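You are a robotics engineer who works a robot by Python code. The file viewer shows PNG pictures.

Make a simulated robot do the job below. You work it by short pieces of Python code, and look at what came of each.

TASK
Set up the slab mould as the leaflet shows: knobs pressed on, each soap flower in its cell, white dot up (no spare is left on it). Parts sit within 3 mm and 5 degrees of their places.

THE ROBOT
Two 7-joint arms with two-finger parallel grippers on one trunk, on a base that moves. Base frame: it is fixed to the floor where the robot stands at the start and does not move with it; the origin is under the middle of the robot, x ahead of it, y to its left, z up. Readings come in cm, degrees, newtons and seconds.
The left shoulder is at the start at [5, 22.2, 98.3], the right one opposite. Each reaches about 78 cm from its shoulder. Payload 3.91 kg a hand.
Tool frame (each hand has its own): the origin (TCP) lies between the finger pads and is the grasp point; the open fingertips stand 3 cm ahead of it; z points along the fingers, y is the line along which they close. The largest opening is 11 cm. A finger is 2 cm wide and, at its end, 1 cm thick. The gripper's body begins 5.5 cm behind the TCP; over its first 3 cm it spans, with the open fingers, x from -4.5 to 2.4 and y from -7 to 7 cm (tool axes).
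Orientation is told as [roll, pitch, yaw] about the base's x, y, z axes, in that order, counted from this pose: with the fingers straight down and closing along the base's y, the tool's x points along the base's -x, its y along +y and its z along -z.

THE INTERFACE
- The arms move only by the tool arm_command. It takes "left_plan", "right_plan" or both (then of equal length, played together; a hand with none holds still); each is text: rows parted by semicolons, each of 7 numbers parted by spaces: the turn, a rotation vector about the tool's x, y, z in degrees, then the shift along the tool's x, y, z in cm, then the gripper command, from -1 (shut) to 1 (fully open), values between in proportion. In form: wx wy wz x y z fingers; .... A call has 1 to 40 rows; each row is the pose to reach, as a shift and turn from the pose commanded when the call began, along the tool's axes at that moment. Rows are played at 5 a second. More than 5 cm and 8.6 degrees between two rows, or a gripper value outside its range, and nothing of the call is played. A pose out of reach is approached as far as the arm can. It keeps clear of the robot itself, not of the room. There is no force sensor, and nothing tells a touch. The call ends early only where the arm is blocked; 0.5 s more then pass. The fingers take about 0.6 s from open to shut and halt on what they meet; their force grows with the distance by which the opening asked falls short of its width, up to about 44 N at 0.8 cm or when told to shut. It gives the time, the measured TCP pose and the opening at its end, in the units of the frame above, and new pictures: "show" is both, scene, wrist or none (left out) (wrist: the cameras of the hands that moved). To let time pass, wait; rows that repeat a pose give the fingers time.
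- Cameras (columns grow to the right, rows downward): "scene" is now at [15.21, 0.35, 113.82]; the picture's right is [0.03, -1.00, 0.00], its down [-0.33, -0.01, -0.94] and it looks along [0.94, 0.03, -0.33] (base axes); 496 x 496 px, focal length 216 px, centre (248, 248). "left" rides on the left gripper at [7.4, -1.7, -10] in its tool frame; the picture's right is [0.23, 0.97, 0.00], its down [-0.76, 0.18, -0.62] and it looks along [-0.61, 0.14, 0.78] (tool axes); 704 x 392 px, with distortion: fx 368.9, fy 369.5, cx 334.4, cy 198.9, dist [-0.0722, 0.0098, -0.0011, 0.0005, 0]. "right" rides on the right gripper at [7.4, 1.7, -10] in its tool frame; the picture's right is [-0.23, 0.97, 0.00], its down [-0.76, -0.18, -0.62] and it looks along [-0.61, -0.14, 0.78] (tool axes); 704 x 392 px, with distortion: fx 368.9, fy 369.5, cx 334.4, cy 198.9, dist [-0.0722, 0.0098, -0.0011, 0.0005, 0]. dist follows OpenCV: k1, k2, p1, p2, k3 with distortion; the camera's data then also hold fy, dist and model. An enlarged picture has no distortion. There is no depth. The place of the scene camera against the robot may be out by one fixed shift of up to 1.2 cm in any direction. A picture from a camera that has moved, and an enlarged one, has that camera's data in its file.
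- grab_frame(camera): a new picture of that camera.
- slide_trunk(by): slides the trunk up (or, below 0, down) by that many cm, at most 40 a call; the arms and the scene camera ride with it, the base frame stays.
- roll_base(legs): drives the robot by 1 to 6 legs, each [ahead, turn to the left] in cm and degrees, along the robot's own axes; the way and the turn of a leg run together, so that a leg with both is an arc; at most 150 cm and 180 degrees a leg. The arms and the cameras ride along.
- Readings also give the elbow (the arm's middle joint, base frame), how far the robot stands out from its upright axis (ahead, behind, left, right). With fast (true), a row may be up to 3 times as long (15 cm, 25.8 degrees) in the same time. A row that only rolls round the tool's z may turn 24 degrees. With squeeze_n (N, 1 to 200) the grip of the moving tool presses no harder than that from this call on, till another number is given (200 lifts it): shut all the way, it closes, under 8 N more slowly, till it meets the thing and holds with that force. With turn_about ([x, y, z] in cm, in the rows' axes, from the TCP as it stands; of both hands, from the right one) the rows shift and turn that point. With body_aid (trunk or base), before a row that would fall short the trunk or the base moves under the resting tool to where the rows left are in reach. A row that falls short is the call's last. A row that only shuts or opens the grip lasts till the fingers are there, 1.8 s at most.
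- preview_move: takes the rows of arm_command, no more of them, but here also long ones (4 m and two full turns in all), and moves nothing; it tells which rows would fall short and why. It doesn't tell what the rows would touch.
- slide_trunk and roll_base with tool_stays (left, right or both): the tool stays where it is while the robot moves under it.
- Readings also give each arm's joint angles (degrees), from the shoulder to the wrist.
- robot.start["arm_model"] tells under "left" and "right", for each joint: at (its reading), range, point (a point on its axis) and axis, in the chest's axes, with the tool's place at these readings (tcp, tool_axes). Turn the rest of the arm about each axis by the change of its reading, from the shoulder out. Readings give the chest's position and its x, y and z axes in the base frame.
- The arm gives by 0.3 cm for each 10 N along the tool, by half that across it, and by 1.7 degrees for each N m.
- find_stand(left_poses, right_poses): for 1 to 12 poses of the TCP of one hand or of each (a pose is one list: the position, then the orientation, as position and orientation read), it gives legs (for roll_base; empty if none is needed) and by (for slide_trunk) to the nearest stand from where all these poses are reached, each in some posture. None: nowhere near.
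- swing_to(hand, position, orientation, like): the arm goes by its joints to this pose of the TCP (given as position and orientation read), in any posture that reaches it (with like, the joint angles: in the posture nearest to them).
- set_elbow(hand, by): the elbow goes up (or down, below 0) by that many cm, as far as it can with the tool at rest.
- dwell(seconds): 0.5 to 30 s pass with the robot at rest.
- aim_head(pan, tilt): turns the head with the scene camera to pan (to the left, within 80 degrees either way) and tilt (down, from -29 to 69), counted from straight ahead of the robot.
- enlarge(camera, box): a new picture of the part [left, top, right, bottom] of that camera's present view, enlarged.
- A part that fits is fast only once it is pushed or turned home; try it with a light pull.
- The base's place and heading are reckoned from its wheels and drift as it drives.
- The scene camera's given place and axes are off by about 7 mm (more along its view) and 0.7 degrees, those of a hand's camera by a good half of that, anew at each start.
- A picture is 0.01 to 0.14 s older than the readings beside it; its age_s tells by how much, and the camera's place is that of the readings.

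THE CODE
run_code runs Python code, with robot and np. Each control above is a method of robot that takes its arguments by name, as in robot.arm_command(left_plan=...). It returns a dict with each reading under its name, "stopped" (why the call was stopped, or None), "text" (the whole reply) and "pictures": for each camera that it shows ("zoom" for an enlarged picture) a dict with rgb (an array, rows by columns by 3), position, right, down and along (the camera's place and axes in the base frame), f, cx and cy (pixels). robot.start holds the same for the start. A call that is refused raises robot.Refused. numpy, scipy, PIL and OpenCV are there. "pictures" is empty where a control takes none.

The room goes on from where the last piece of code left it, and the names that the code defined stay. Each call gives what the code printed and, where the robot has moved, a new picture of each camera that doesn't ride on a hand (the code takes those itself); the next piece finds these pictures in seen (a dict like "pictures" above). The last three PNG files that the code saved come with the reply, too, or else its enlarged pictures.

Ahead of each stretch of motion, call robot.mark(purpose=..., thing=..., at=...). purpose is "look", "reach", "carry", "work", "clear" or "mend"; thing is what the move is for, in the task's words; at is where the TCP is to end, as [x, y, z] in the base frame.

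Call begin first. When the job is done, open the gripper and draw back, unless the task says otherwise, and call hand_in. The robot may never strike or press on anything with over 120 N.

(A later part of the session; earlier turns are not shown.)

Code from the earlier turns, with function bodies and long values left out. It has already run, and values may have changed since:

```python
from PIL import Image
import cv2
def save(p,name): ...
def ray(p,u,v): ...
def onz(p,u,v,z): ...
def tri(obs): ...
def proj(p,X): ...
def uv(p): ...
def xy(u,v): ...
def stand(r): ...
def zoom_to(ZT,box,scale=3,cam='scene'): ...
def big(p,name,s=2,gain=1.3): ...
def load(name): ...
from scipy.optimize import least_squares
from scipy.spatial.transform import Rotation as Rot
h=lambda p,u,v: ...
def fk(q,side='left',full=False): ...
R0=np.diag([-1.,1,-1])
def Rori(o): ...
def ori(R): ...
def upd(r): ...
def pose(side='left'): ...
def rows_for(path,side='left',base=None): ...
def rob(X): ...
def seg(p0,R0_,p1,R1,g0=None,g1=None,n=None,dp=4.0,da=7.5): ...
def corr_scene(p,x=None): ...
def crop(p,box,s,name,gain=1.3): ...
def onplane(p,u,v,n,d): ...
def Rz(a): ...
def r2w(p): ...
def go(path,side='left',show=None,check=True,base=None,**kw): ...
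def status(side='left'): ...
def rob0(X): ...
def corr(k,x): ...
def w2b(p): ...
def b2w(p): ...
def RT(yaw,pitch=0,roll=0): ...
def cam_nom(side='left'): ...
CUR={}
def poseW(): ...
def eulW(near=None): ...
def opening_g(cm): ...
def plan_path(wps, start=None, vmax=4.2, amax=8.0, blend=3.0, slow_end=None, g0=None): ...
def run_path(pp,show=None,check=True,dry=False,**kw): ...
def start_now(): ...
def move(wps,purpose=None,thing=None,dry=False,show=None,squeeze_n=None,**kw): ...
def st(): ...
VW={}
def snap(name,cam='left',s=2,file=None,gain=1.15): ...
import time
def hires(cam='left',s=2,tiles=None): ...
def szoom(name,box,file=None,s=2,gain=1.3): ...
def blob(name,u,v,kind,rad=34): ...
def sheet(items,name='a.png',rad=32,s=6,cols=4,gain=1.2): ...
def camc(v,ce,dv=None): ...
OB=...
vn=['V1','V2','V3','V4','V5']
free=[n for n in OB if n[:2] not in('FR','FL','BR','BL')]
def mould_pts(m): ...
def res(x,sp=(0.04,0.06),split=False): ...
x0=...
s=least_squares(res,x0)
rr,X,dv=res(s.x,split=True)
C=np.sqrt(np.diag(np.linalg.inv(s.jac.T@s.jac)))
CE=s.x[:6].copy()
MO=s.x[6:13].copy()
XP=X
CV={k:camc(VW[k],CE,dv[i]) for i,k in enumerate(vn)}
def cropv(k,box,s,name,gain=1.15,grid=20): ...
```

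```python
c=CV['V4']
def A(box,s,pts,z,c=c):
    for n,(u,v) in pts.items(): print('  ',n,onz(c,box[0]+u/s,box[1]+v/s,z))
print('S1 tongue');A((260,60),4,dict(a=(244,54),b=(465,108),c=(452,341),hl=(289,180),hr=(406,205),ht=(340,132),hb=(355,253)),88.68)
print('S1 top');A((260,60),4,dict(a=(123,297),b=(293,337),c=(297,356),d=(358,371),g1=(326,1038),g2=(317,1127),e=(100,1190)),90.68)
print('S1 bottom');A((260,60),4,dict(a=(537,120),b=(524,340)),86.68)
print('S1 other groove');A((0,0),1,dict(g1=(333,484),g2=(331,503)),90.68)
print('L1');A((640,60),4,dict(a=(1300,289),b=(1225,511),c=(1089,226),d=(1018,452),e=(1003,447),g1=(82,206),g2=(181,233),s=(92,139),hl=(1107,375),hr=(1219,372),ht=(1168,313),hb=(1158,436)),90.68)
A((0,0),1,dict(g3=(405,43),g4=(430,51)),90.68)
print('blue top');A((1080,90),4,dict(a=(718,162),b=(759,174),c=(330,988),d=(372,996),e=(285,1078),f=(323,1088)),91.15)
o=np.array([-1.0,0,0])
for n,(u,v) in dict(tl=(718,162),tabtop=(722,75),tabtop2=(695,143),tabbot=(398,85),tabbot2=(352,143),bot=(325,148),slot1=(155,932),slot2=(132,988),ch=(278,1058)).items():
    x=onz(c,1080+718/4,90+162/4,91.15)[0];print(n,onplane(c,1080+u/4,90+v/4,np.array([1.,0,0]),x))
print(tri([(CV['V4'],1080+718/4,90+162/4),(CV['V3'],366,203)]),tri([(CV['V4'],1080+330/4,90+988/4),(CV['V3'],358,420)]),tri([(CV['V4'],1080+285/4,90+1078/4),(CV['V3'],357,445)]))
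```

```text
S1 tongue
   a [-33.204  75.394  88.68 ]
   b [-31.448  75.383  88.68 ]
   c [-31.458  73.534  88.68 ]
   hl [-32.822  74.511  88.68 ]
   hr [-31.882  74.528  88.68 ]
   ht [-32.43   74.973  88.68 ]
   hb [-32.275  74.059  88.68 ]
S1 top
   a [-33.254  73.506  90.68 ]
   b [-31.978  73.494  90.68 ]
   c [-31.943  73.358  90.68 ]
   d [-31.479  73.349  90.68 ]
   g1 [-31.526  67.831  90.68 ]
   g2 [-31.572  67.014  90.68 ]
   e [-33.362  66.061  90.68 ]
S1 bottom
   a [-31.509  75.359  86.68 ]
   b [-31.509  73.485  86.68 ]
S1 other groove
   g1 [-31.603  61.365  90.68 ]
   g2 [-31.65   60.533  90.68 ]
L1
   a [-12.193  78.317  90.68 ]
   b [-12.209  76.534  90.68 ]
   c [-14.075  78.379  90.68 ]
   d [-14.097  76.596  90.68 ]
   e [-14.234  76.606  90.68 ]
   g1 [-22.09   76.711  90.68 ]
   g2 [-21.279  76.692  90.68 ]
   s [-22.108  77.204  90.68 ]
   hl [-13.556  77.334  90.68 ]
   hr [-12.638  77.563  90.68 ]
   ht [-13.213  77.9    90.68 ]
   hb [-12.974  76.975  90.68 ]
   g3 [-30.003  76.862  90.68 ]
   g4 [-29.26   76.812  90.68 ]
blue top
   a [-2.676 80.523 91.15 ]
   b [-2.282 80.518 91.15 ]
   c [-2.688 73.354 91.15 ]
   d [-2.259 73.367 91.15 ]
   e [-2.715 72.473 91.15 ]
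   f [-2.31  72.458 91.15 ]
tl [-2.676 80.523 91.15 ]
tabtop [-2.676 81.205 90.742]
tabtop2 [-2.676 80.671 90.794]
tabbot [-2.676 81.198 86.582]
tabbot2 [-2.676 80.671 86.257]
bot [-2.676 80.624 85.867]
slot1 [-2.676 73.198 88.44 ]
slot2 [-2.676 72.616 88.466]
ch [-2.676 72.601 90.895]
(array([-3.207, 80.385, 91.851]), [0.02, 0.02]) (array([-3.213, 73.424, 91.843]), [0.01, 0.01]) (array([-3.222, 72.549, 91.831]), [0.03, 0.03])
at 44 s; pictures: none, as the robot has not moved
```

```python
src = r'''
from scipy.ndimage import map_coordinates, gaussian_filter
PM={};PS={}   # parameter values and priors (mean, sigma)
def setp(n,v,s=None):
    PM[n]=np.array(v,float).copy()
    if s is not None: PS[n]=(np.array(v,float).copy(),np.ones_like(PM[n])*np.array(s,float))
def line(a,b,n): 
    a=np.array(a,float);b=np.array(b,float);t=(np.arange(n)+0.5)/n
    return a+(b-a)*t[:,None],np.tile((b-a)/np.linalg.norm(b-a),(n,1))
def circ(c,r,n):
    a=(np.arange(n)+0.5)/n*2*np.pi
    return np.array(c,float)+r*np.stack([np.cos(a),np.sin(a),0*a],1),np.stack([-np.sin(a),np.cos(a),0*a],1)
def sil(c,r,z0,z1,cam,n):
    d=np.array(cam[:2])-c[:2];D=np.linalg.norm(d);a0=np.arctan2(d[1],d[0]);da=np.arccos(min(0.999,r/D));out=[]
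    for s in(-1,1):
        q=np.array(c[:2])+r*np.array([np.cos(a0+s*da),np.sin(a0+s*da)]);out.append(line([*q,z0],[*q,z1],n))
    return out
def m_rail(kind):
    def f(P,cam):
        w,H,t,rh,gw,ext,gap=P['rail'];hs=P['md'][1 if kind=='S' else 0];g=P['gro'][0 if kind=='S' else 1]
        he=hs+ext;hb=hs-gap;y0,y1=-w/2,w/2;L=[];ch=0.14;zt=H/2 if kind=='S' else H
        L.append(line([-hb,y0,H],[hb,y0,H],40))
        for a,b in((-hb+.2,-g-gw-ch-.05),(-g+gw+ch+.05,g-gw-ch-.05),(g+gw+ch+.05,hb-.2)): L.append(line([a,y1,H],[b,y1,H],13))
        for s in(-1,1):
            L.append(circ([s*hs,0,zt],rh,16))
            for y in(y0,y1): L.append(line([s*(hb+.3),y,zt],[s*(he-.1),y,zt],3))
            L.append(line([s*he,y0+.1,zt],[s*he,y1-.1,zt],5))
            if kind=='S': L.append(line([s*hb,y0+.1,H],[s*hb,y1-t-.1,H],5))
            for e in(-1,1):
                L.append(line([s*g+e*gw,y1,0.7],[s*g+e*gw,y1,H-.4],6))
                L.append(line([s*g+e*(gw+P['cham'][0]),y1-t+.08,H],[s*g+e*(gw+P['cham'][0]),y1-.08,H],3))
        B=[([-hb,y0,0],[hb,y1-t,H]),([-hb,y1-t,0],[-g-gw,y1,H]),([-g+gw,y1-t,0],[g-gw,y1,H]),([g+gw,y1-t,0],[hb,y1,H]),
           ([-he,y0,0 if kind=='S' else H/2],[-hb,y1,zt]),([hb,y0,0 if kind=='S' else H/2],[he,y1,zt])]
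        return L,B
    return f
def m_base(P,cam):
    a,b=P['md'];px,py,r,hp=P['plate'];L=[];B=[([-px,-py,-1.8],[px,py,0])]
    for i in(-1,1):
        for j in(-1,1):
            c=np.array([i*a,j*b,0.]);L+=sil(c,r,0.4,hp-0.3,cam,10)
            X,T=circ(c,r,16);d=cam[:2]-c[:2];an=np.arctan2(d[1],d[0])+np.linspace(-1.2,1.2,7)
            L.append((c+r*np.stack([np.cos(an),np.sin(an),0*an],1),np.stack([-np.sin(an),np.cos(an),0*an],1)))
    L+=[line([-px+.5,py,0],[px-.5,py,0],30),line([-px,-py+.5,0],[-px,py-.5,0],30),line([px,-py+.5,0],[px,py-.5,0],30),line([-px+.5,-py,0],[-7.3,-py,0],8),line([7.3,-py,0],[px-.5,-py,0],8)]
    return L,B
def m_div(kind):
    def f(P,cam):
        th,H,sw=P['div'];hl=P['dl'][0 if kind=='B' else 1];g=P['gro'][1 if kind=='B' else 0];L=[];ch=.2
        segs=((-hl+.2,-g-sw-ch),(-g+sw+ch,g-sw-ch),(g+sw+ch,hl-.2)) if kind=='B' else ((-hl+.2,-hl/3),(-hl/3,hl/3),(hl/3,hl-.2))
        for y in(-th/2,th/2):
            for a,b in segs: L.append(line([a,y,H],[b,y,H],13))
        y=th/2*np.sign(cam[1])
        for s in(-1,1):
            for e in(-1,1):
                z0,z1=(H/2+.3,H-.4) if kind=='B' else (.4,H/2-.3)
                L.append(line([s*g+e*sw,y,z0],[s*g+e*sw,y,z1],5))
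                if kind=='B':L.append(line([s*g+e*(sw+P['cham'][1]),-th/2+.08,H],[s*g+e*(sw+P['cham'][1]),th/2-.08,H],3))
            L.append(line([s*(hl+P['dl'][2]),y,1.0],[s*(hl+P['dl'][2]),y,H-.7],6))
            L.append(line([s*(hl+P['cham'][2]),-th/2+.08,H],[s*(hl+P['cham'][2]),th/2-.08,H],3))
        return L,[([-hl,-th/2,0],[hl,th/2,H])]
    return f
def m_flower(P,cam):
    R,rp,H,rd=P['flo'];L=[]
    for k in range(8):
        a=k*np.pi/4;an=a+np.linspace(-0.9,0.9,5);c=(R-rp)*np.array([np.cos(a),np.sin(a),0])+[0,0,H]
        L.append((c+rp*np.stack([np.cos(an),np.sin(an),0*an],1),np.stack([-np.sin(an),np.cos(an),0*an],1)))
    an=np.arctan2(cam[1],cam[0])+np.linspace(-1.3,1.3,7);T=np.stack([-np.sin(an),np.cos(an),0*an],1);E=rd*np.stack([np.cos(an),np.sin(an),0*an],1)
    L.append((E+[0,0,H],T));L.append((-E+[0,0,H+0.15],T))
    return L,[([-1.1,-1.1,0],[1.1,1.1,H])]
def m_knob(P,cam):
    r,hc,H=P['knob'];L=sil(np.zeros(3),r,0.15,hc-0.1,cam,6)
    a0=np.arctan2(cam[1],cam[0]);an=a0+np.linspace(-1.2,1.2,9);T=np.stack([-np.sin(an),np.cos(an),0*an],1);E=r*np.stack([np.cos(an),np.sin(an),0*an],1)
    L.append((E,T))
    el=np.arctan2(cam[2]-hc,np.linalg.norm(cam[:2]))
    d=np.array([np.cos(a0)*np.cos(el),np.sin(a0)*np.cos(el),np.sin(el)]);S=np.array([r,r,H-hc]);dn=d/S;dn/=np.linalg.norm(dn)
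    e1=np.array([-np.sin(a0),np.cos(a0),0]);e2=np.cross(dn,e1);e2*=np.sign(e2[2]);ph=np.linspace(0.3,np.pi-0.3,9)[:,None]
    L.append(((np.cos(ph)*e1+np.sin(ph)*e2)*S+[0,0,hc],(-np.sin(ph)*e1+np.cos(ph)*e2)*S))
    return L,[([-.6,-.6,0],[.6,.6,hc])]
MOD=dict(S=m_rail('S'),L=m_rail('L'),base=m_base,B=m_div('B'),G=m_div('G'),F=m_flower,K=m_knob)
OBJ={}   # name -> (model, mode, z parameter); mode: 'flat' (x,y,yaw), 'free' (x,y,z,rx,ry,yaw), 'hand' (same, in tool-level frame)
SEES={}  # view -> list of objects
GRP={}   # view -> base group
def obj_pose(o,P,v=None):
    m,mode,zp=OBJ[o];p=P[o]
    if mode=='flat': return np.array([p[0],p[1],P[zp][0]]),Rz(p[2])
    R=Rot.from_euler('xyz',p[3:6],degrees=True).as_matrix()
    if mode=='free': return p[:3].copy(),R
    tp,tR=tool_true(v,P);tR=tR@R0;return tp+tR@p[:3],tR@R
def drift(k,P):
    g=GRP.get(k)
    if g is None: return np.eye(3),np.zeros(3)
    d=P[g];c=np.array(GC[g]);R=Rz(d[2]);return R,c-R@c+[d[0],d[1],0]
GC={}
def tool_true(k,P):
    v=VW[k];R=np.stack([v['right'],v['down'],v['along']],1);tR=R@CAMR.T;tp=v['position']-tR@CAMP
    dv=P['dv'+k];Rd,td=drift(k,P)
    return Rd@(tp+dv[:3])+td,Rd@Rot.from_rotvec(np.radians(dv[3:6])).as_matrix()@tR
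def cam_of(k,P):
    v=VW[k];R=np.stack([v['right'],v['down'],v['along']],1);dv=P['dv'+k]
    if v['cam']=='scene':
        ce=P['cs'];pos=v['position']+R@ce[:3]+dv[:3];R=Rot.from_rotvec(np.radians(dv[3:6])).as_matrix()@R@Rot.from_rotvec(np.radians(ce[3:6])).as_matrix()
        Rd,td=drift(k,P);pos=Rd@pos+td;R=Rd@R
    else:
        ce=P['ce'];tp,tR=tool_true(k,P);R=tR@CAMR;pos=tp+tR@CAMP+R@ce[:3];R=R@Rot.from_rotvec(np.radians(ce[3:6])).as_matrix()
    return dict(position=pos,right=R[:,0],down=R[:,1],along=R[:,2],f=v['f'],cx=v['cx'],cy=v['cy'])
def obj_pts(o,P,k,cam):
    t,R=obj_pose(o,P,k);L,B=MOD[OBJ[o][0]](P,R.T@(cam['position']-t))
    X=np.concatenate([l[0] for l in L]);T=np.concatenate([l[1] for l in L])
    return X@R.T+t,T@R.T,(t,R,B)
def hidden(X,c,t,R,B,sh=0.03):
    Xl=(X-t)@R;cl=R.T@(c-t);D=cl-Xl;D[np.abs(D)<1e-9]=1e-9;h=np.zeros(len(X),bool)
    for lo,hi in B:
        a=(np.array(lo)+sh-Xl)/D;b=(np.array(hi)-sh-Xl)/D;t0=np.minimum(a,b).max(1);t1=np.maximum(a,b).min(1);h|=(t0<t1)&(t1>0)&(t0<1)
    return h
def vmask(k,P):
    v=VW[k];m=v['valid'].astype(np.uint8).copy() if 'valid' in v else (v['rgb'].sum(2)>0).astype(np.uint8)
    c=cam_of(k,P)
    if v['cam']=='left':
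        s=v['f']/737.8
        cv2.fillPoly(m,[np.int32(np.array([(-10,745),(173,514),(1360,696),(1500,864),(-10,864)])*s)],0);tp,tR=tool_true(k,P)
    else:
        tp,tR=v['tcp'];Rd,td=drift(k,P);tp=Rd@tp+td;tR=Rd@tR
    o=v['st']['left_opening']/2
    for sg in(-1,1):
        for z0,z1,th in((0,3.05,1.15),(-6,0.3,1.9)):
            Q=np.array([[x,sg*y,z] for x in(-1.1,1.1) for y in(o-0.08,o+th) for z in(z0,z1)])@tR.T+tp
            if ((Q-c['position'])@c['along']).min()>0.5: cv2.fillConvexPoly(m,cv2.convexHull(np.int32(proj(c,Q))),0)
    for poly in v.get('mask',[]): cv2.fillPoly(m,[np.int32(poly)],0)
    return cv2.erode(m,np.ones((7,7),np.uint8),borderValue=0)
MT={}
def match(k,R=5.0,objs=None,thr=2.5):
    v=VW[k];P=PM;c=cam_of(k,P);m=vmask(k,P);Hh,Ww=m.shape
    if 'sm' not in v: v['sm']=gaussian_filter(np.sqrt(v['rgb'].astype(np.float32)*128),(0.7,0.7,0))
    D={o:obj_pts(o,P,k,c) for o in SEES[k]}
    for o in objs or SEES[k]:
        X,T,_=D[o];ok=((X-c['position'])@c['along'])>1
        for o2 in D: ok&=~hidden(X,c['position'],*D[o2][2])
        uv_=proj(c,X);tt=proj(c,X+0.01*T)-uv_;ln=np.linalg.norm(tt,axis=1);tt/=ln[:,None]+1e-12;nn=np.stack([-tt[:,1],tt[:,0]],1)
        ok&=(uv_[:,0]>4)&(uv_[:,0]<Ww-4)&(uv_[:,1]>4)&(uv_[:,1]<Hh-4)
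        idx=np.where(ok)[0];idx=idx[m[uv_[idx,1].astype(int),uv_[idx,0].astype(int)]>0]
        if len(idx)==0: MT[k,o]=(idx,np.zeros((0,2)),np.zeros((0,2)));continue
        s=np.arange(-R-1,R+1.01,0.5);a=np.array([-1.5,0,1.5])
        G=uv_[idx,None,None,:]+s[None,:,None,None]*nn[idx,None,None,:]+a[None,None,:,None]*tt[idx,None,None,:]-0.5
        pr=np.stack([map_coordinates(v['sm'][...,ch],[G[...,1],G[...,0]],order=1,mode='nearest').mean(2) for ch in range(3)],-1)
        g=np.linalg.norm(pr[:,2:]-pr[:,:-2],axis=2);sg=s[1:-1]
        pk=(g[:,1:-1]>=g[:,:-2])&(g[:,1:-1]>g[:,2:])&(g[:,1:-1]>thr)
        sc=np.where(pk,np.sqrt(g[:,1:-1])*np.exp(-0.5*(sg[1:-1]/(0.7*R))**2),0);j=sc.argmax(1)+1;good=sc.max(1)>0;i=np.arange(len(idx))
        den=g[i,j-1]-2*g[i,j]+g[i,j+1];off=sg[j]+0.5*np.where(np.abs(den)>1e-6,0.5*(g[i,j-1]-g[i,j+1])/np.where(np.abs(den)>1e-6,den,1),0)
        MT[k,o]=(idx[good],(uv_[idx]+off[:,None]*nn[idx])[good],nn[idx][good])
PTS={}  # (view) -> list of (object, local point function or array, u, v, sigma)
def view_res(k,P,only=None):
    c=cam_of(k,P);out=[];sg=0.9 if VW[k]['cam']=='left' else 0.8
    for o in SEES[k]:
        if (k,o) in MT and len(MT[k,o][0]):
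            idx,q,nn=MT[k,o];X=obj_pts(o,P,k,c)[0][idx];w=max(1,np.sqrt(len(idx)/25))
            e=((proj(c,X)-q)*nn).sum(1)/sg;out.append(np.sign(e)*np.sqrt(np.log1p(e*e))/w)
    for o,fn,u,v_,s in PTS.get(k,[]):
        t,R=obj_pose(o,P,k);out.append((proj(c,R@np.array(fn(P) if callable(fn) else fn,float)+t)[0]-[u,v_])/s)
    return np.concatenate(out) if out else np.zeros(0)
def deps(k):
    d={'dv'+k,'ce' if VW[k]['cam']=='left' else 'cs',GRP.get(k)}|set(SEES[k])|{OBJ[o][2] for o in SEES[k]}
    for o in SEES[k]: d|=dict(S={'rail','md','gro','cham'},L={'rail','md','gro','cham'},base={'md','plate'},B={'div','dl','gro','cham'},G={'div','dl','gro','cham'},F={'flo'},K={'knob'})[OBJ[o][0]]
    return d
EXTRA=[]
def solve(vs,free,it=4,quiet=False):
    free=[n for n in dict.fromkeys(free)];sl={};n0=0
    for n in free: sl[n]=slice(n0,n0+PM[n].size);n0+=PM[n].size
    for _ in range(it):
        A=np.zeros((n0,n0));b=np.zeros(n0)
        for n in free:
            m,s=PS.get(n,(PM[n],np.ones(PM[n].size)*30));A[sl[n],sl[n]]+=np.diag(1/s**2);b[sl[n]]+=(m-PM[n])/s**2
        for fn,dp in [((lambda P,k=k:view_res(k,P)),deps(k)) for k in vs]+EXTRA:
            if not any(n in dp for n in free): continue
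            r0=fn(PM)
            if not len(r0): continue
            J=np.zeros((len(r0),n0))
            for n in free:
                if n in dp:
                    for i in range(PM[n].size):
                        Q=dict(PM);Q[n]=PM[n].copy();Q[n][i]+=1e-4;J[:,sl[n].start+i]=(fn(Q)-r0)/1e-4
            A+=J.T@J;b-=J.T@r0
        d=np.linalg.solve(A,b)
        for n in free: PM[n]=PM[n]+0.8*d[sl[n]]
    C=np.sqrt(np.diag(np.linalg.inv(A)));return {n:C[sl[n]] for n in free}
def fit(vs,free,Rs=(6,3,2),objs=None,show=True,it=4):
    for R in Rs:
        for k in vs: match(k,R,[o for o in SEES[k] if objs is None or o in objs])
        C=solve(vs,free,it)
    if show:
        for n in C: print(n,PM[n],'+-',C[n])
    return C
def addview(k,objs,grp=None):
    SEES[k]=list(objs);GRP[k]=grp
    if 'dv'+k not in PM: setp('dv'+k,np.zeros(6),[.06]*3+[.07]*3)
def overlay(k,name='a.png',box=None,s=1,gain=1.15):
    v=VW[k];im=np.clip(v['rgb'].astype(float)*gain,0,255).astype(np.uint8);box=box or (0,0,im.shape[1],im.shape[0])
    t=np.array(Image.fromarray(im).crop(box).resize((int((box[2]-box[0])*s),int((box[3]-box[1])*s)),Image.BICUBIC));c=cam_of(k,PM)
    D={o:obj_pts(o,PM,k,c) for o in SEES[k]};txt=[]
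    for o in SEES[k]:
        X=D[o][0];ok=((X-c['position'])@c['along'])>1
        for o2 in D: ok&=~hidden(X,c['position'],*D[o2][2])
        uv_=proj(c,X);col=np.zeros(len(X),int)
        if (k,o) in MT and len(MT[k,o][0]):
            idx,q,nn=MT[k,o];e=((uv_[idx]-q)*nn).sum(1);col[idx]=np.where(np.abs(e)<1.0,1,2);txt.append(f'{o}:{len(idx)}/{np.median(np.abs(e)):.2f}')
        for p,cc in zip(uv_[ok],col[ok]):
            if np.abs(p).max()<1e4: cv2.circle(t,tuple(np.int32(((p-box[:2])*s-0.5)*16)),int(16*1.6),[(0,80,255),(0,255,0),(255,0,0)][cc],-1,cv2.LINE_AA,4)
    if name: Image.fromarray(t).save(name)
    print(k,' '.join(txt));return t
'''
exec(src)
# nominal mount, from the start's readings
Rs_=[];Ps_=[]
for k in vn:
    v=VW[k];tp,tR=v['tcp'];Rs_.append(tR.T@np.stack([v['right'],v['down'],v['along']],1));Ps_.append(tR.T@(v['position']-tp))
CAMR=Rot.from_matrix(Rs_).mean().as_matrix();CAMP=np.mean(Ps_,0);print(CAMR,CAMP,np.std(Ps_,0),[np.degrees(Rot.from_matrix(CAMR.T@R).magnitude()).round(3) for R in Rs_])
setp('ce',np.zeros(6),[.3,.3,.4,.35,.35,.35]);PM['ce']=CE.copy()
setp('cs',[0,0,0,0,0,0],[1,1,1,.6,.6,.6])
setp('md',MO[3:5],0.3);setp('plate',[14.9,12.35,0.385,5.12],[.5,.5,.05,.1]);setp('zb',[MO[5]],1);setp('zt',[86.68],1)
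setp('rail',[1.79,4.0,0.5,0.47,0.28,0.89,0.99],[.05,.2,.001,.03,.03,.05,.05]);setp('gro',[3.23,3.98],0.2);setp('cham',[0.135,0.15,0],0.05)
setp('div',[0.4,5.15,0.29],[.03,.2,.03]);setp('dl',[11.4,9.15,0.58],0.3);setp('flo',[1.8,0.55,1.8,0.5],[.2,.2,.2,.1]);setp('knob',[1.0,1.4,2.0],[.2,.4,.4])
OBJ['base']=('base','flat','zb');setp('base',MO[:3])
def flat(n,m,x,y,yaw): OBJ[n]=(m,'flat','zt');setp(n,[x,y,yaw])
flat('S1','S',-32.47,64.24,-90.6);flat('S2','S',-22.35,58.14,-99.0);flat('L1','L',-25.62,77.7,178.85);flat('L2','L',-8.9,75.13,-88.6)
flat('B2','B',-3.03,69.0,-90)
for k,l in dict(V1=['base'],V2=['base'],V3=['base','L1','L2','B2'],V4=['base','S1','S2','L1','L2','B2'],V5=['S1','S2','L2']).items():
    addview(k,l);PM['dv'+k]=dv[vn.index(k)].copy()
overlay('V3','a.png');overlay('V4','b.png');overlay('V5','c.png');
```

```text
[[ 0.227 -0.761 -0.607]
 [ 0.974  0.178  0.141]
 [ 0.001 -0.623  0.782]] [ 7.371 -1.684 -9.96 ] [0.056 0.056 0.106] [np.float64(0.075), np.float64(0.089), np.float64(0.069), np.float64(0.137), np.float64(0.117)]
V3 
V4 
V5
at 44 s; pictures: a.png, b.png, c.png
```

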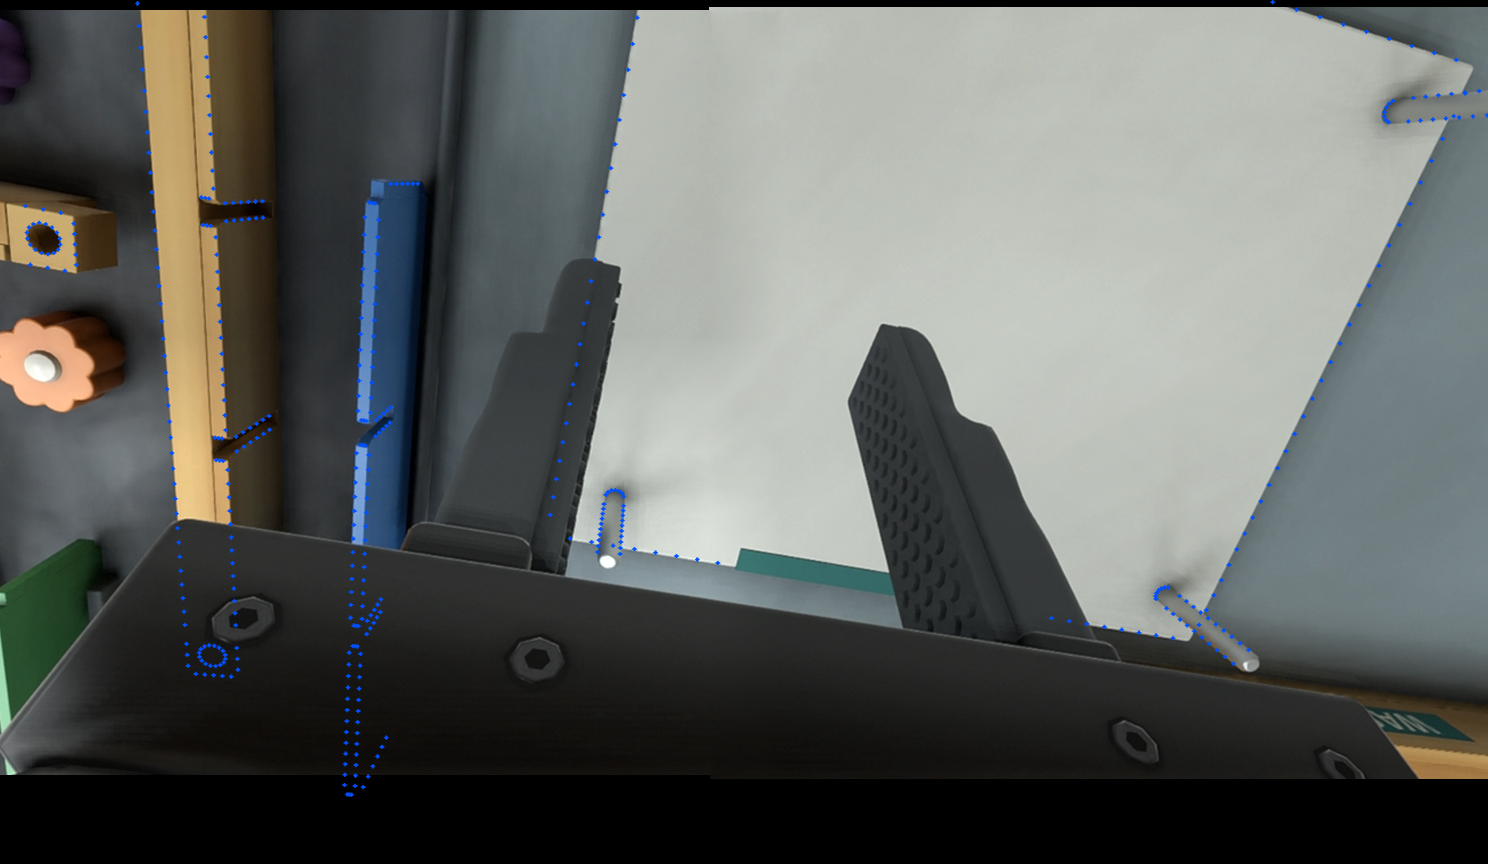

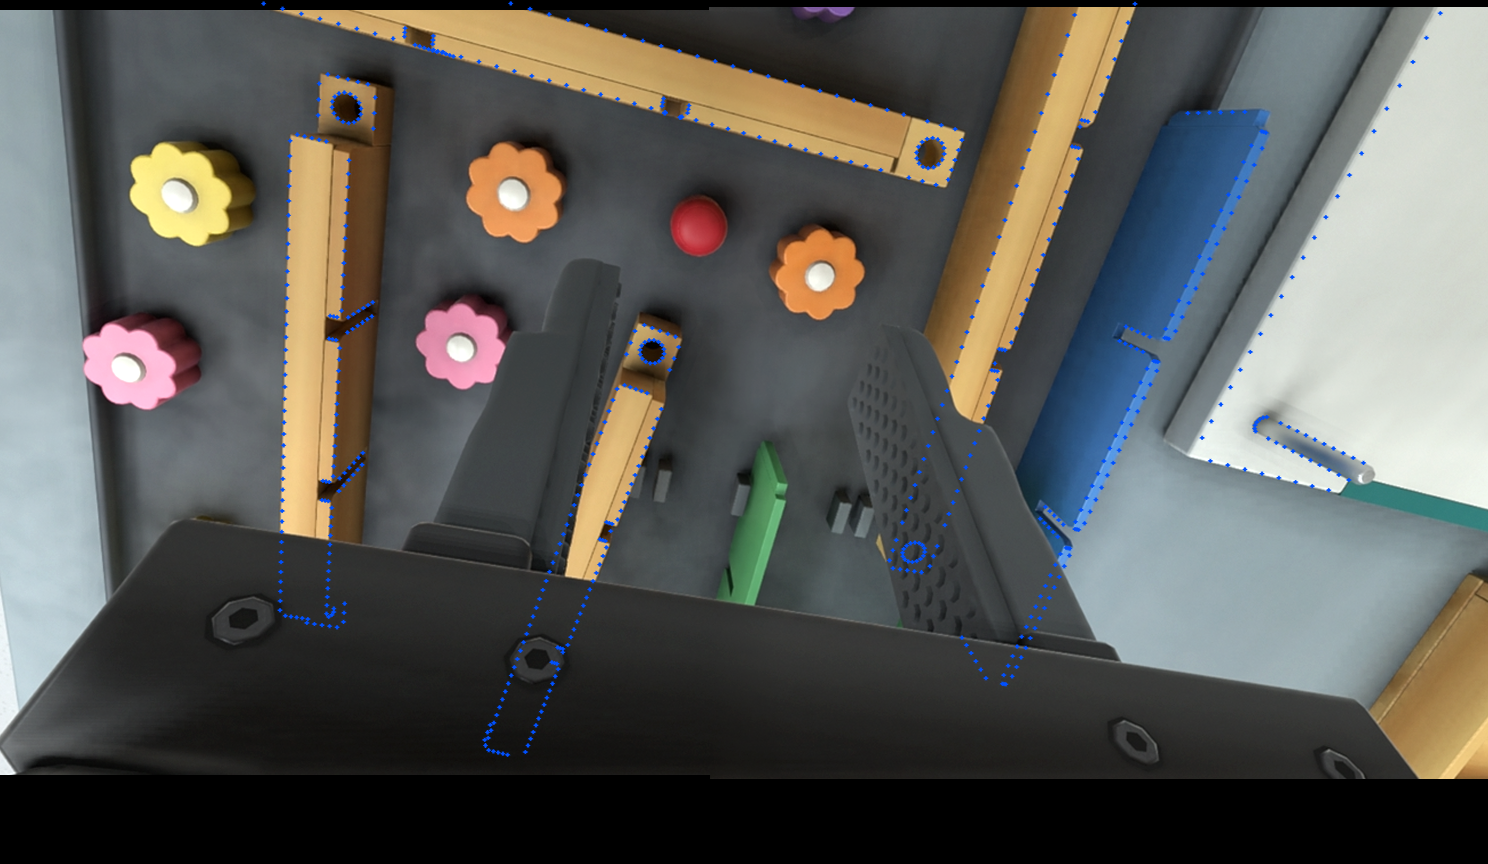

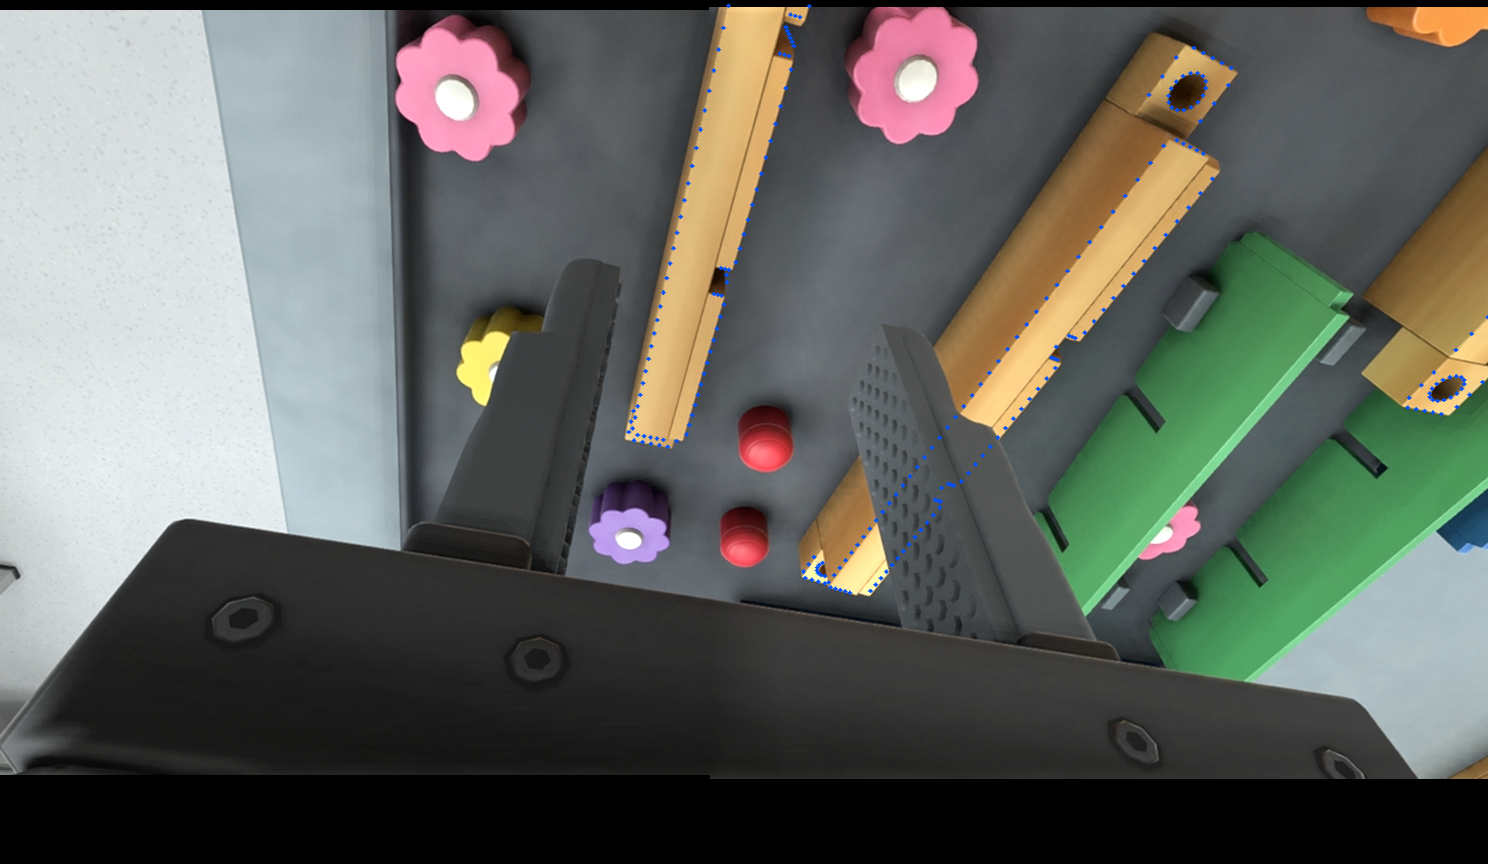

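```python
def petal_phase(k,c,z):
    cam=cam_of(k,PM);a=np.radians(np.arange(0,360,2.));v=VW[k]
    def ring(r):
        q=proj(cam,np.stack([c[0]+r*np.cos(a),c[1]+r*np.sin(a),z+0*a],1))-0.5
        return np.stack([map_coordinates(v['rgb'][...,i].astype(float),[q[:,1],q[:,0]],order=1,mode='nearest') for i in range(3)],1)
    ref=np.median(ring(1.0),0);d=sum(np.minimum(np.linalg.norm(ring(r)-ref,axis=1),60) for r in(1.6,1.68,1.75))
    return np.degrees(np.angle(np.sum(-d*np.exp(8j*a))))/8
for n,k,ks in [('yellow2','V4',['V4']),('pink1','V5',['V4','V5']),('orange1','V4',['V4']),('pink2','V5',['V4','V5']),('orange2','V4',['V3','V4']),('purple2','V5',['V5'])]:
    ph=petal_phase(k,XP[n],88.5);flat(n,'F',XP[n][0],XP[n][1],ph);print(n,ph)
    for kk in ks: SEES[kk].append(n)
for n,k,u,v in [('K3','V4',698.5,226),('K2','V5',765.5,439),('K1','V5',744,537)]:
    X=onz(cam_of(k,PM),u,v,87.65);flat(n,'K',X[0],X[1],0);PS[n]=(PM[n].copy(),np.array([3,3,.01]));SEES[k].append(n)
PM['plate'][0]=14.75
objs=['base','S1','S2','L1','L2','B2','yellow2','pink1','orange1','pink2','orange2','purple2','K1','K2','K3']
PTS['V1']=[('base',lambda P:[P['md'][0],-P['md'][1],P['plate'][3]],831.9,334.4,0.7)]
PTS['V2']=[('base',lambda P:[P['md'][0],-P['md'][1],P['plate'][3]],951,534.8,0.7)]
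PTS['V3']=[('base',lambda P:[-P['md'][0],-P['md'][1],P['plate'][3]],607.7,561.8,0.7)]
SHAPE=['md','plate','zb','zt','rail','gro','cham','div','dl','flo','knob']
t=time.time()
C=fit(vn,['ce']+SHAPE+objs+['dv'+k for k in vn],Rs=(6,4,2.5,2));print(time.time()-t)
overlay('V1',None);overlay('V2',None);overlay('V3',None);overlay('V4','b.png');overlay('V5','c.png');
```

```text
yellow2 16.970538034681994
pink1 19.618953515031873
orange1 22.43648694625733
pink2 5.375334101030165
orange2 16.688020431257595
purple2 -2.6301831781384526
ce [-0.306  0.18  -0.187 -0.131 -0.1    0.004] +- [0.132 0.151 0.189 0.062 0.069 0.105]
md [12.488 10.263] +- [0.026 0.022]
plate [14.9   12.422  0.386  5.218] +- [0.031 0.027 0.006 0.033]
zb [88.678] +- [0.247]
zt [86.97] +- [0.251]
rail [1.794 4.029 0.5   0.454 0.273 0.896 1.009] +- [0.007 0.038 0.001 0.004 0.009 0.01  0.016]
gro [3.191 3.938] +- [0.012 0.01 ]
cham [ 0.14   0.126 -0.004] +- [0.012 0.02  0.049]
div [0.385 5.217 0.293] +- [0.011 0.043 0.013]
dl [11.351  9.15   0.668] +- [0.057 0.3   0.055]
flo [1.701 0.526 1.819 0.554] +- [0.006 0.014 0.041 0.006]
knob [1.028 1.307 2.139] +- [0.008 0.108 0.079]
base [18.568 79.99  -2.384] +- [0.103 0.107 0.119]
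S1 [-32.366  64.241 -90.997] +- [0.135 0.093 0.128]
S2 [-22.188  58.122 -98.855] +- [0.113 0.08  0.142]
L1 [-25.47   77.62  178.896] +- [0.143 0.096 0.127]
L2 [ -8.75   75.091 -88.784] +- [0.118 0.087 0.128]
B2 [ -2.974  68.966 -90.295] +- [0.104 0.08  0.152]
yellow2 [-37.639  70.459  16.696] +- [0.152 0.102 0.64 ]
pink1 [-39.72   63.692  19.496] +- [0.148 0.103 0.45 ]
orange1 [-26.505  72.938  22.176] +- [0.138 0.093 0.675]
pink2 [-27.776  66.935   5.077] +- [0.131 0.089 0.475]
orange2 [-14.954  72.424  16.677] +- [0.121 0.085 0.529]
purple2 [-32.448  47.854  -2.846] +- [0.12  0.102 0.928]
K1 [-27.498  47.916   0.   ] +- [0.113 0.097 0.01 ]
K2 [-28.074  53.362  -0.   ] +- [0.118 0.092 0.01 ]
K3 [-19.807  73.17   -0.   ] +- [0.129 0.089 0.01 ]
dvV1 [-0.016  0.061 -0.06   0.022 -0.    -0.019] +- [0.056 0.056 0.042 0.063 0.067 0.06 ]
dvV2 [ 0.064 -0.053  0.046 -0.057  0.008  0.04 ] +- [0.044 0.043 0.038 0.063 0.064 0.055]
dvV3 [-0.041 -0.028 -0.004  0.024  0.015  0.033] +- [0.046 0.044 0.034 0.06  0.057 0.043]
dvV4 [-0.03   0.033  0.016  0.022 -0.011 -0.071] +- [0.038 0.042 0.033 0.061 0.054 0.045]
dvV5 [ 0.038  0.004  0.005 -0.005 -0.008  0.014] +- [0.05  0.053 0.039 0.062 0.055 0.05 ]
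23.641599893569946
V1 base:79/0.18
V2 base:74/0.24
V3 base:126/0.37 L1:27/0.12 L2:89/0.22 B2:55/0.17 orange2:46/0.33
V4 base:56/0.12 S1:128/0.23 S2:71/0.15 L1:116/0.47 L2:57/0.15 B2:86/0.20 yellow2:54/0.22 pink1:54/0.34 orange1:53/0.21 pink2:13/0.12 orange2:50/0.23 K3:30/0.48
V5 S1:82/0.10 S2:98/0.21 L2:29/0.14 pink1:54/0.32 pink2:52/0.37 purple2:54/0.14 K2:30/0.18 K1:30/0.14
at 44 s; pictures: b.png, c.png
```

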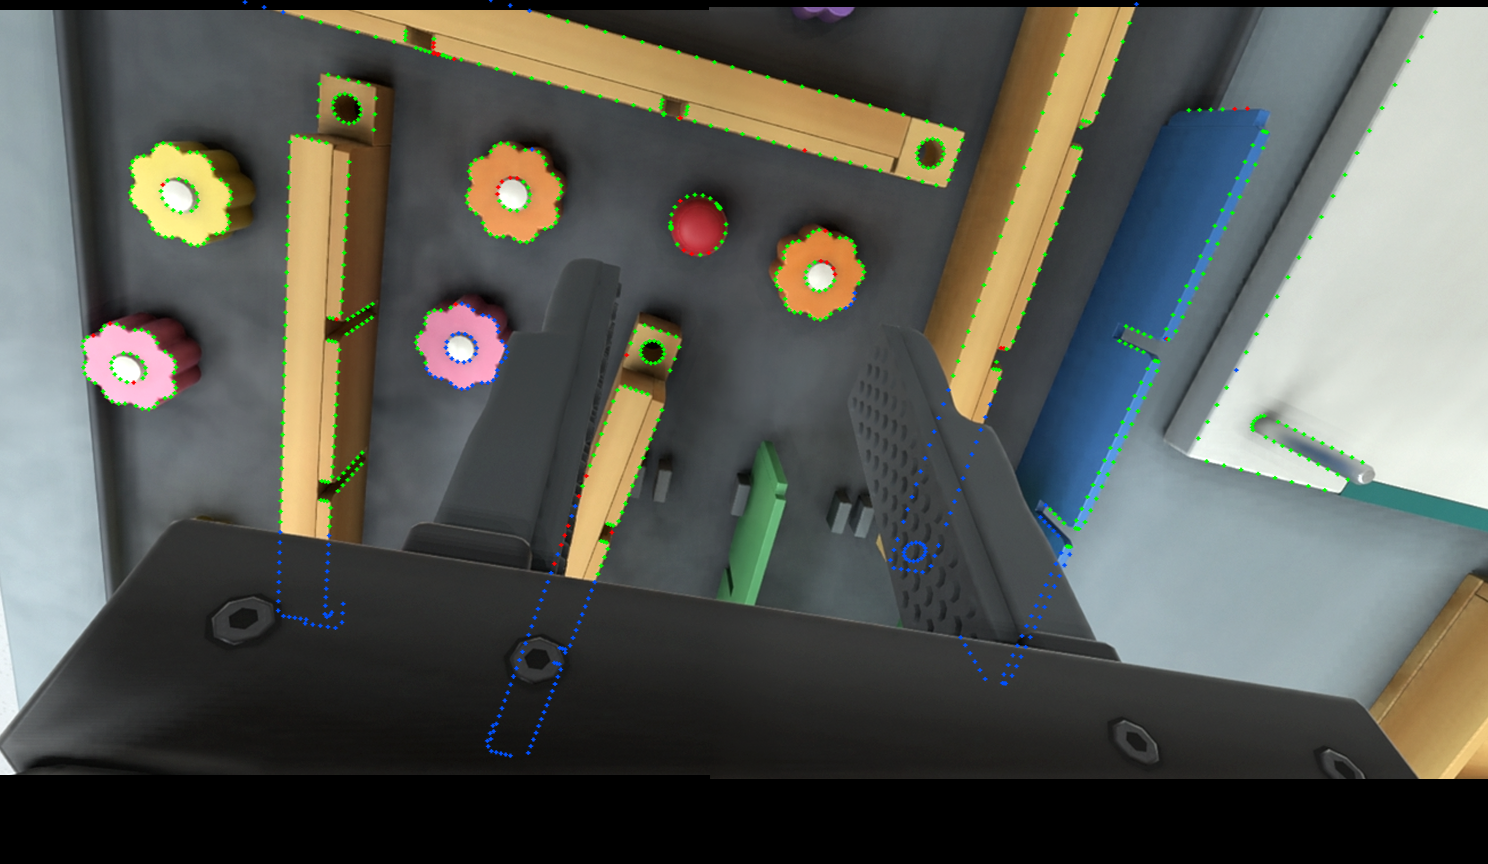

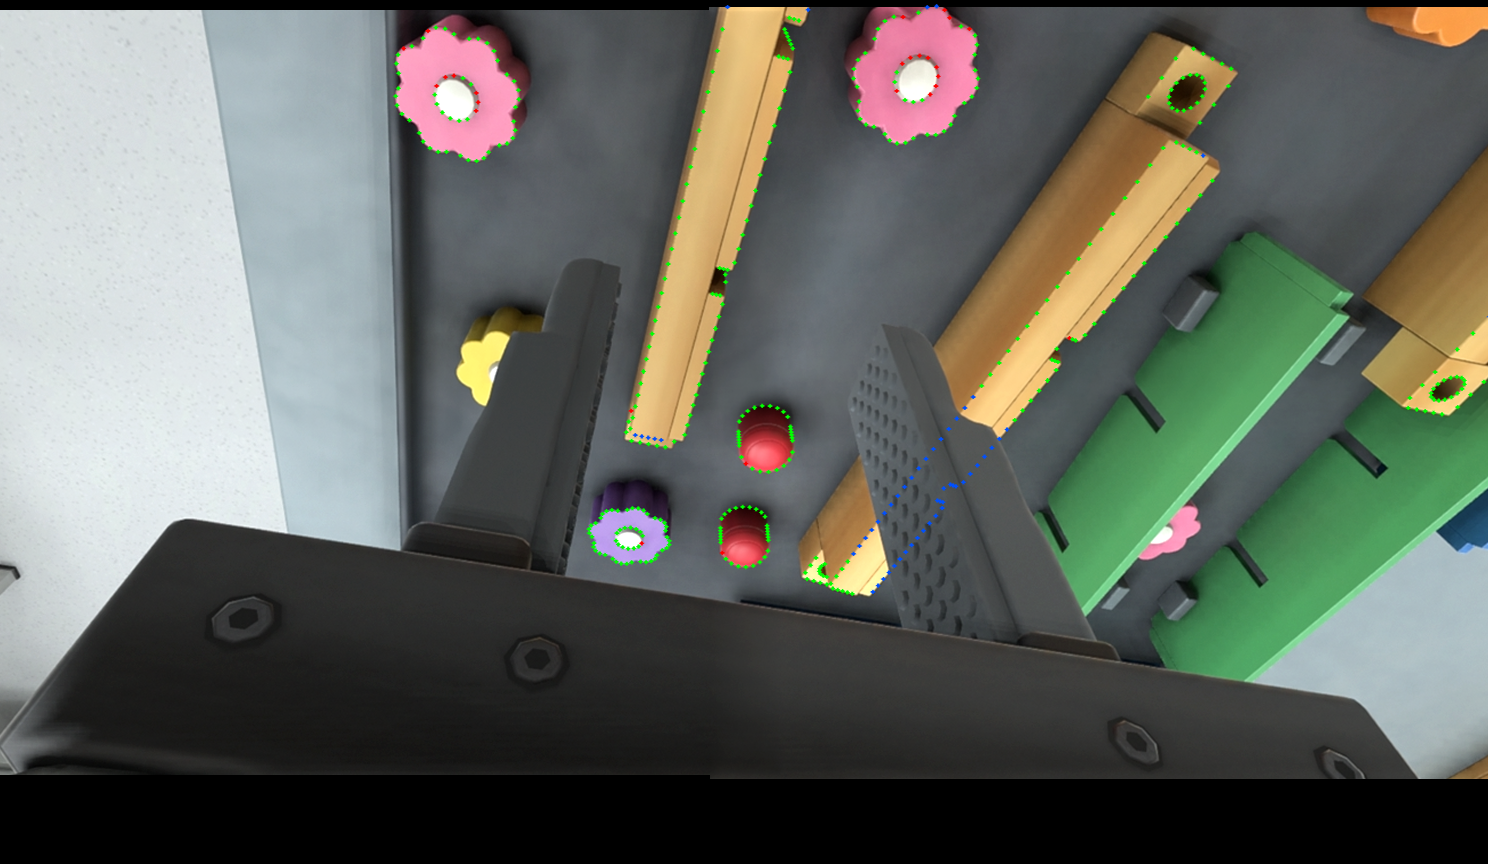

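```python
sheet([('V1',455,232),('V1',455,322),('V1',1023,354),('V1',978,428),('V2',533,248),('V2',958,341),('V2',919,415),('V3',620,267),('V3',882,324),('V3',849,402),('V5',882,324),('V5',620,267)],gain=1.8)
for k in('V1','V2','V3'):
    c=cam_of(k,PM);tp,tR=tool_true(k,PM);o=VW[k]['st']['left_opening']/2
    print(k,proj(c,np.array([[1,-o,3],[-1,-o,3],[1,o,3],[-1,o,3]])@tR.T+tp).round(1).tolist())
```

```text
V1 [[448.3, 215.3], [447.1, 309.0], [994.6, 332.7], [953.0, 408.9]]
V2 [[538.2, 234.6], [529.8, 325.3], [919.5, 316.6], [883.0, 395.1]]
V3 [[609.7, 250.1], [595.8, 338.4], [856.2, 303.1], [824.1, 383.5]]
at 44 s; pictures: a.png
```

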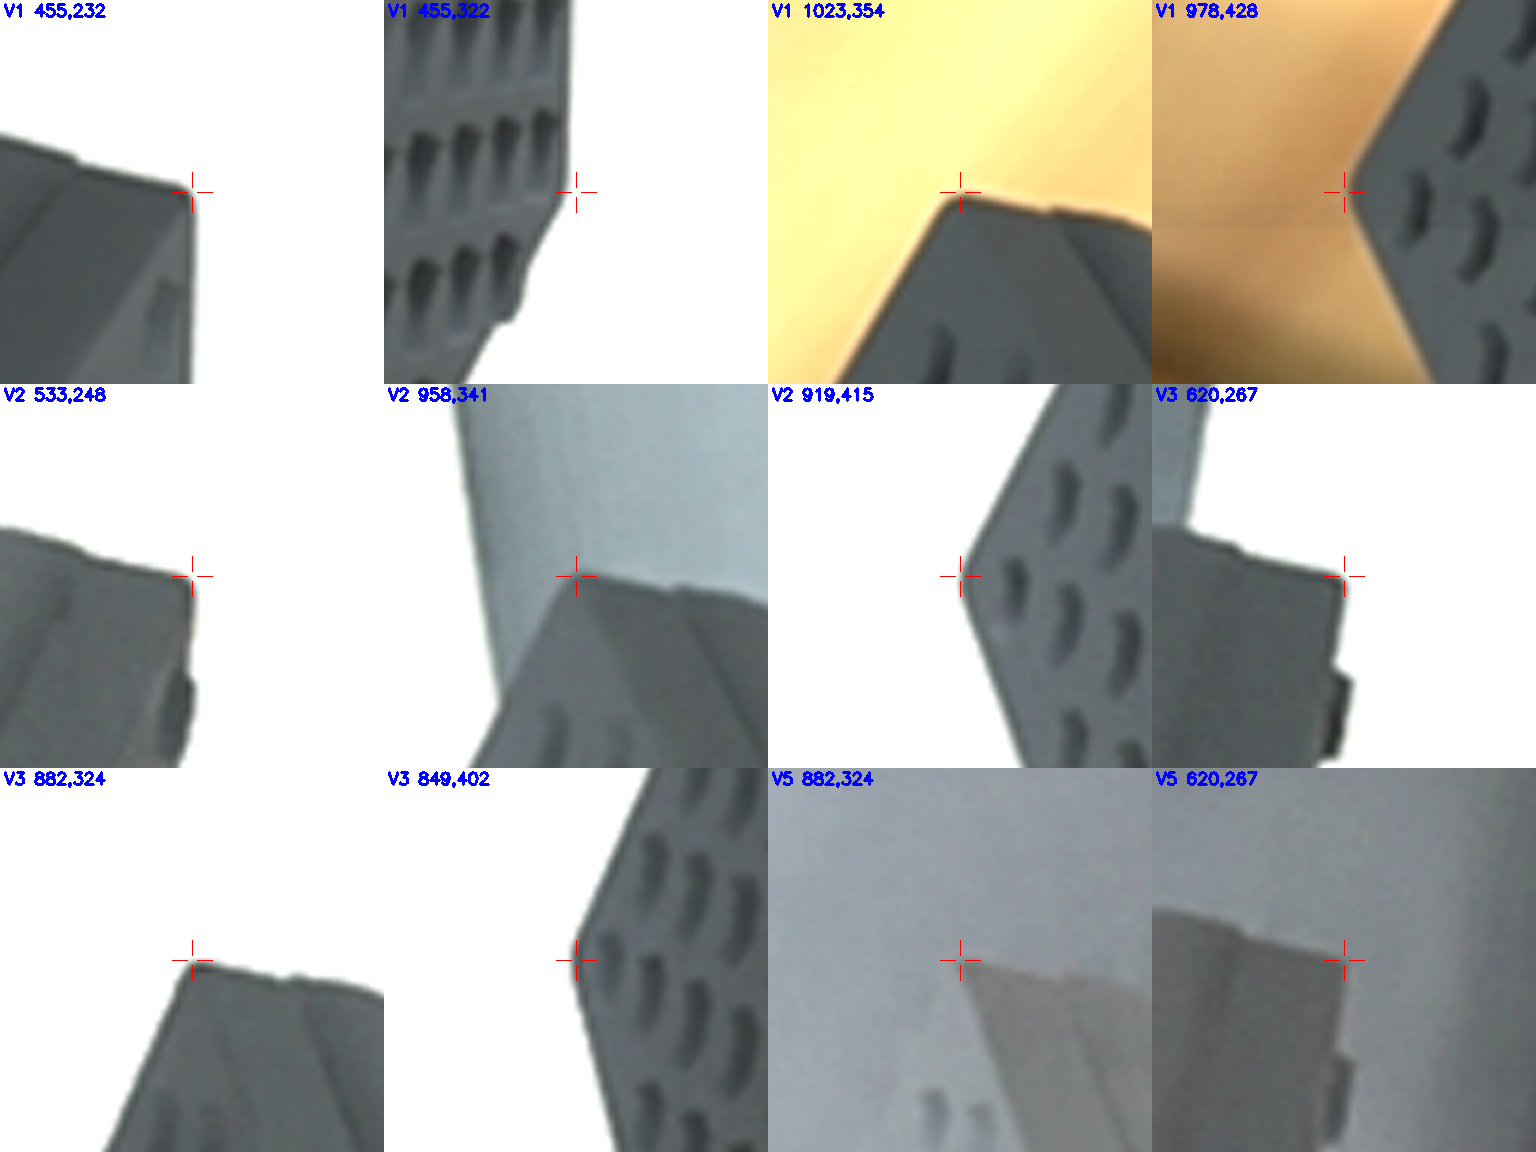

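```python
setp('fing',[3.0,0,1.0,0.1],[0.15,0.04,0.1,0.1])
FOB=[(10.99,1,-1,455.7,231.3),(10.99,-1,-1,453.6,323),(10.99,1,1,1021.7,353.3),(10.99,-1,1,978.3,428),(4.97,1,-1,620.5,266.5),(4.97,1,1,881,323.3),(4.97,-1,1,848.3,402)]
def cam_tool(P,f=737.8):
    ce=P['ce'];R=CAMR@Rot.from_rotvec(np.radians(ce[3:6])).as_matrix()
    return dict(position=CAMP+CAMR@ce[:3],right=R[:,0],down=R[:,1],along=R[:,2],f=f,cx=334.4*2+40,cy=198.9*2+40)
def fres(P):
    c=cam_tool(P);z,x0,hw,d=P['fing']
    return np.concatenate([(proj(c,[x0+sx*hw,sy*(o/2+d),z])[0]-[u,v])/0.8 for o,sx,sy,u,v in FOB])
EXTRA[:]=[(fres,{'ce','fing'})]
ALL=lambda:['ce','fing']+SHAPE+objs+['dv'+k for k in vn]
C=solve(vn,ALL(),6)
for n in['ce','fing','md','zb','zt','base','S1','S2']+['dv'+k for k in vn]:print(n,PM[n],C[n])
print(fres(PM)*0.8)
```

```text
ce [-0.674 -0.182  0.111 -0.127 -0.001 -0.198] [0.019 0.073 0.098 0.062 0.053 0.05 ]
fing [ 2.956 -0.01   0.974  0.102] [0.112 0.036 0.008 0.017]
md [12.545 10.31 ] [0.016 0.015]
zb [88.124] [0.121]
zt [86.409] [0.126]
base [18.337 80.265 -2.16 ] [0.039 0.049 0.066]
S1 [-32.745  64.242 -90.776] [0.047 0.058 0.084]
S2 [-22.5    58.136 -98.626] [0.042 0.054 0.103]
dvV1 [-0.062  0.029 -0.042 -0.     0.016 -0.017] [0.05  0.045 0.04  0.061 0.066 0.06 ]
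dvV2 [ 0.078 -0.043  0.055 -0.051  0.006  0.043] [0.041 0.04  0.038 0.062 0.063 0.055]
dvV3 [ 0.015  0.02  -0.023  0.036  0.009  0.043] [0.037 0.036 0.033 0.06  0.057 0.042]
dvV4 [-0.034 -0.004  0.011  0.012  0.007 -0.069] [0.038 0.037 0.032 0.06  0.054 0.043]
dvV5 [ 0.02   0.015  0.005 -0.003 -0.029  0.012] [0.047 0.046 0.038 0.062 0.053 0.049]
[-0.164 -0.211 -0.156  0.24   0.086  0.27  -0.138 -0.387  0.135  0.3    0.715 -0.027 -0.79  -0.375]
at 44 s; pictures: none, as the robot has not moved
```

```python
CMD=dict(V1=([34,75,106],(192,0,0)),V2=([24,81,106],(240,18,0)),V3=([7,79,104],(268,20,0)),V4=([-20,72,105],(270,16,0)),V5=([-32.3,63,100],(270,0,0)))
offs=[]
for k,(p,e) in CMD.items():
    tp,tR=tool_true(k,PM);o=np.r_[tp-p,np.degrees(Rot.from_matrix(tR@RT(*e).T).as_rotvec())];offs.append(o);print(k,o,VW[k]['tcp'][0]-p)
print(np.mean(offs,0))
CUR['cmd']=(CUR['cmd'][0]+np.mean(offs,0)[:3],CUR['cmd'][1])
def grip(g,squeeze_n=None,purpose=None,thing=None):
    p,e=start_now()
    if purpose: robot.mark(purpose=purpose,thing=thing,at=[round(float(a),2) for a in w2b(p)])
    return run_path([(p,e,g)],check=False,**({'squeeze_n':squeeze_n} if squeeze_n else {}))
_pp=plan_path
def plan_path(wps,start=None,g0=None,**kw):
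    out=_pp(wps,start=start,g0=g0,**kw);g=CUR.get('g',1.0) if g0 is None else g0;gend=wps[-1][2];res_=[]
    # change the opening early and in steps of more than 3 mm
    keys=[w[2] for w in wps]
    for i,(p,e,gg) in enumerate(out):
        tgt=gg
        if len(set(keys))==1 and not CUR.get('late'): tgt=gend
        if abs(tgt-g)>0.08 and abs(tgt-gend)>0.08: g=tgt
        elif abs(tgt-gend)<=0.08: g=gend
        res_.append((p,e,g))
    return res_
x,y,yaw=PM['S1'];zt=PM['zt'][0]
def grasp_tcp(c,ztip,yaw,pitch,roll=0,d=2.0):
    # TCP such that the point d ahead of it lies at c (xy) and the middle of the fingertips at height ztip
    zt_=RT(yaw,pitch,roll)[:,2];p=np.array([c[0],c[1],0.])-d*zt_;p[2]=ztip-3*zt_[2];return p
pg=grasp_tcp((x,y),zt+2.15,yaw+360,8);print(pg)
move([(pg+[0,0,3.5],(yaw+360,8),opening_g(3.6)),(pg,(yaw+360,8),opening_g(3.6))],'reach','first side rail',vmax=3);st()
snap('V6',file='a.png');addview('V6',['S1','pink2','S2']);
fit(['V6'],['dvV6'],Rs=(10,5,2));overlay('V6','a.png');print(tool_true('V6',PM)[0])
```

```text
V1 [ 0.     0.19  -0.041 -0.14  -0.124  0.119] [ 0.005  0.207 -0.17 ]
V2 [ 0.047  0.083  0.023  0.095 -0.249  0.26 ] [-0.02  0.16  0.08]
V3 [ 0.045  0.093  0.046 -0.039 -0.177  0.078] [ 0.022  0.038 -0.01 ]
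V4 [ 0.074  0.088 -0.142  0.114 -0.005 -0.041] [ 0.068  0.069 -0.04 ]
V5 [ 0.013  0.104 -0.018  0.204 -0.097 -0.124] [0.104 0.117 0.   ]
[ 0.036  0.112 -0.026  0.047 -0.13   0.059]
[-32.749  63.964  91.53 ]
t 45.9 TCP [-32.691  64.037  91.48 ] ypr [269.5   7.9   0.2] open 3.58 q [112.1, 146.5, -58.8, 41.3, -130.6, 95.3, -37.7] elb [-14.322  39.694 105.99 ] chest [ 11.567   4.382 114.03 ] base [32.73, -42.78, -66.6]
dvV6 [-0.055  0.052  0.102 -0.007 -0.02   0.022] +- [0.005 0.008 0.015 0.059 0.055 0.038]
V6 S1:62/0.27 pink2:54/0.54 S2:72/0.55
[-32.725  63.957  91.484]
at 46 s; pictures: scene, a.png
```

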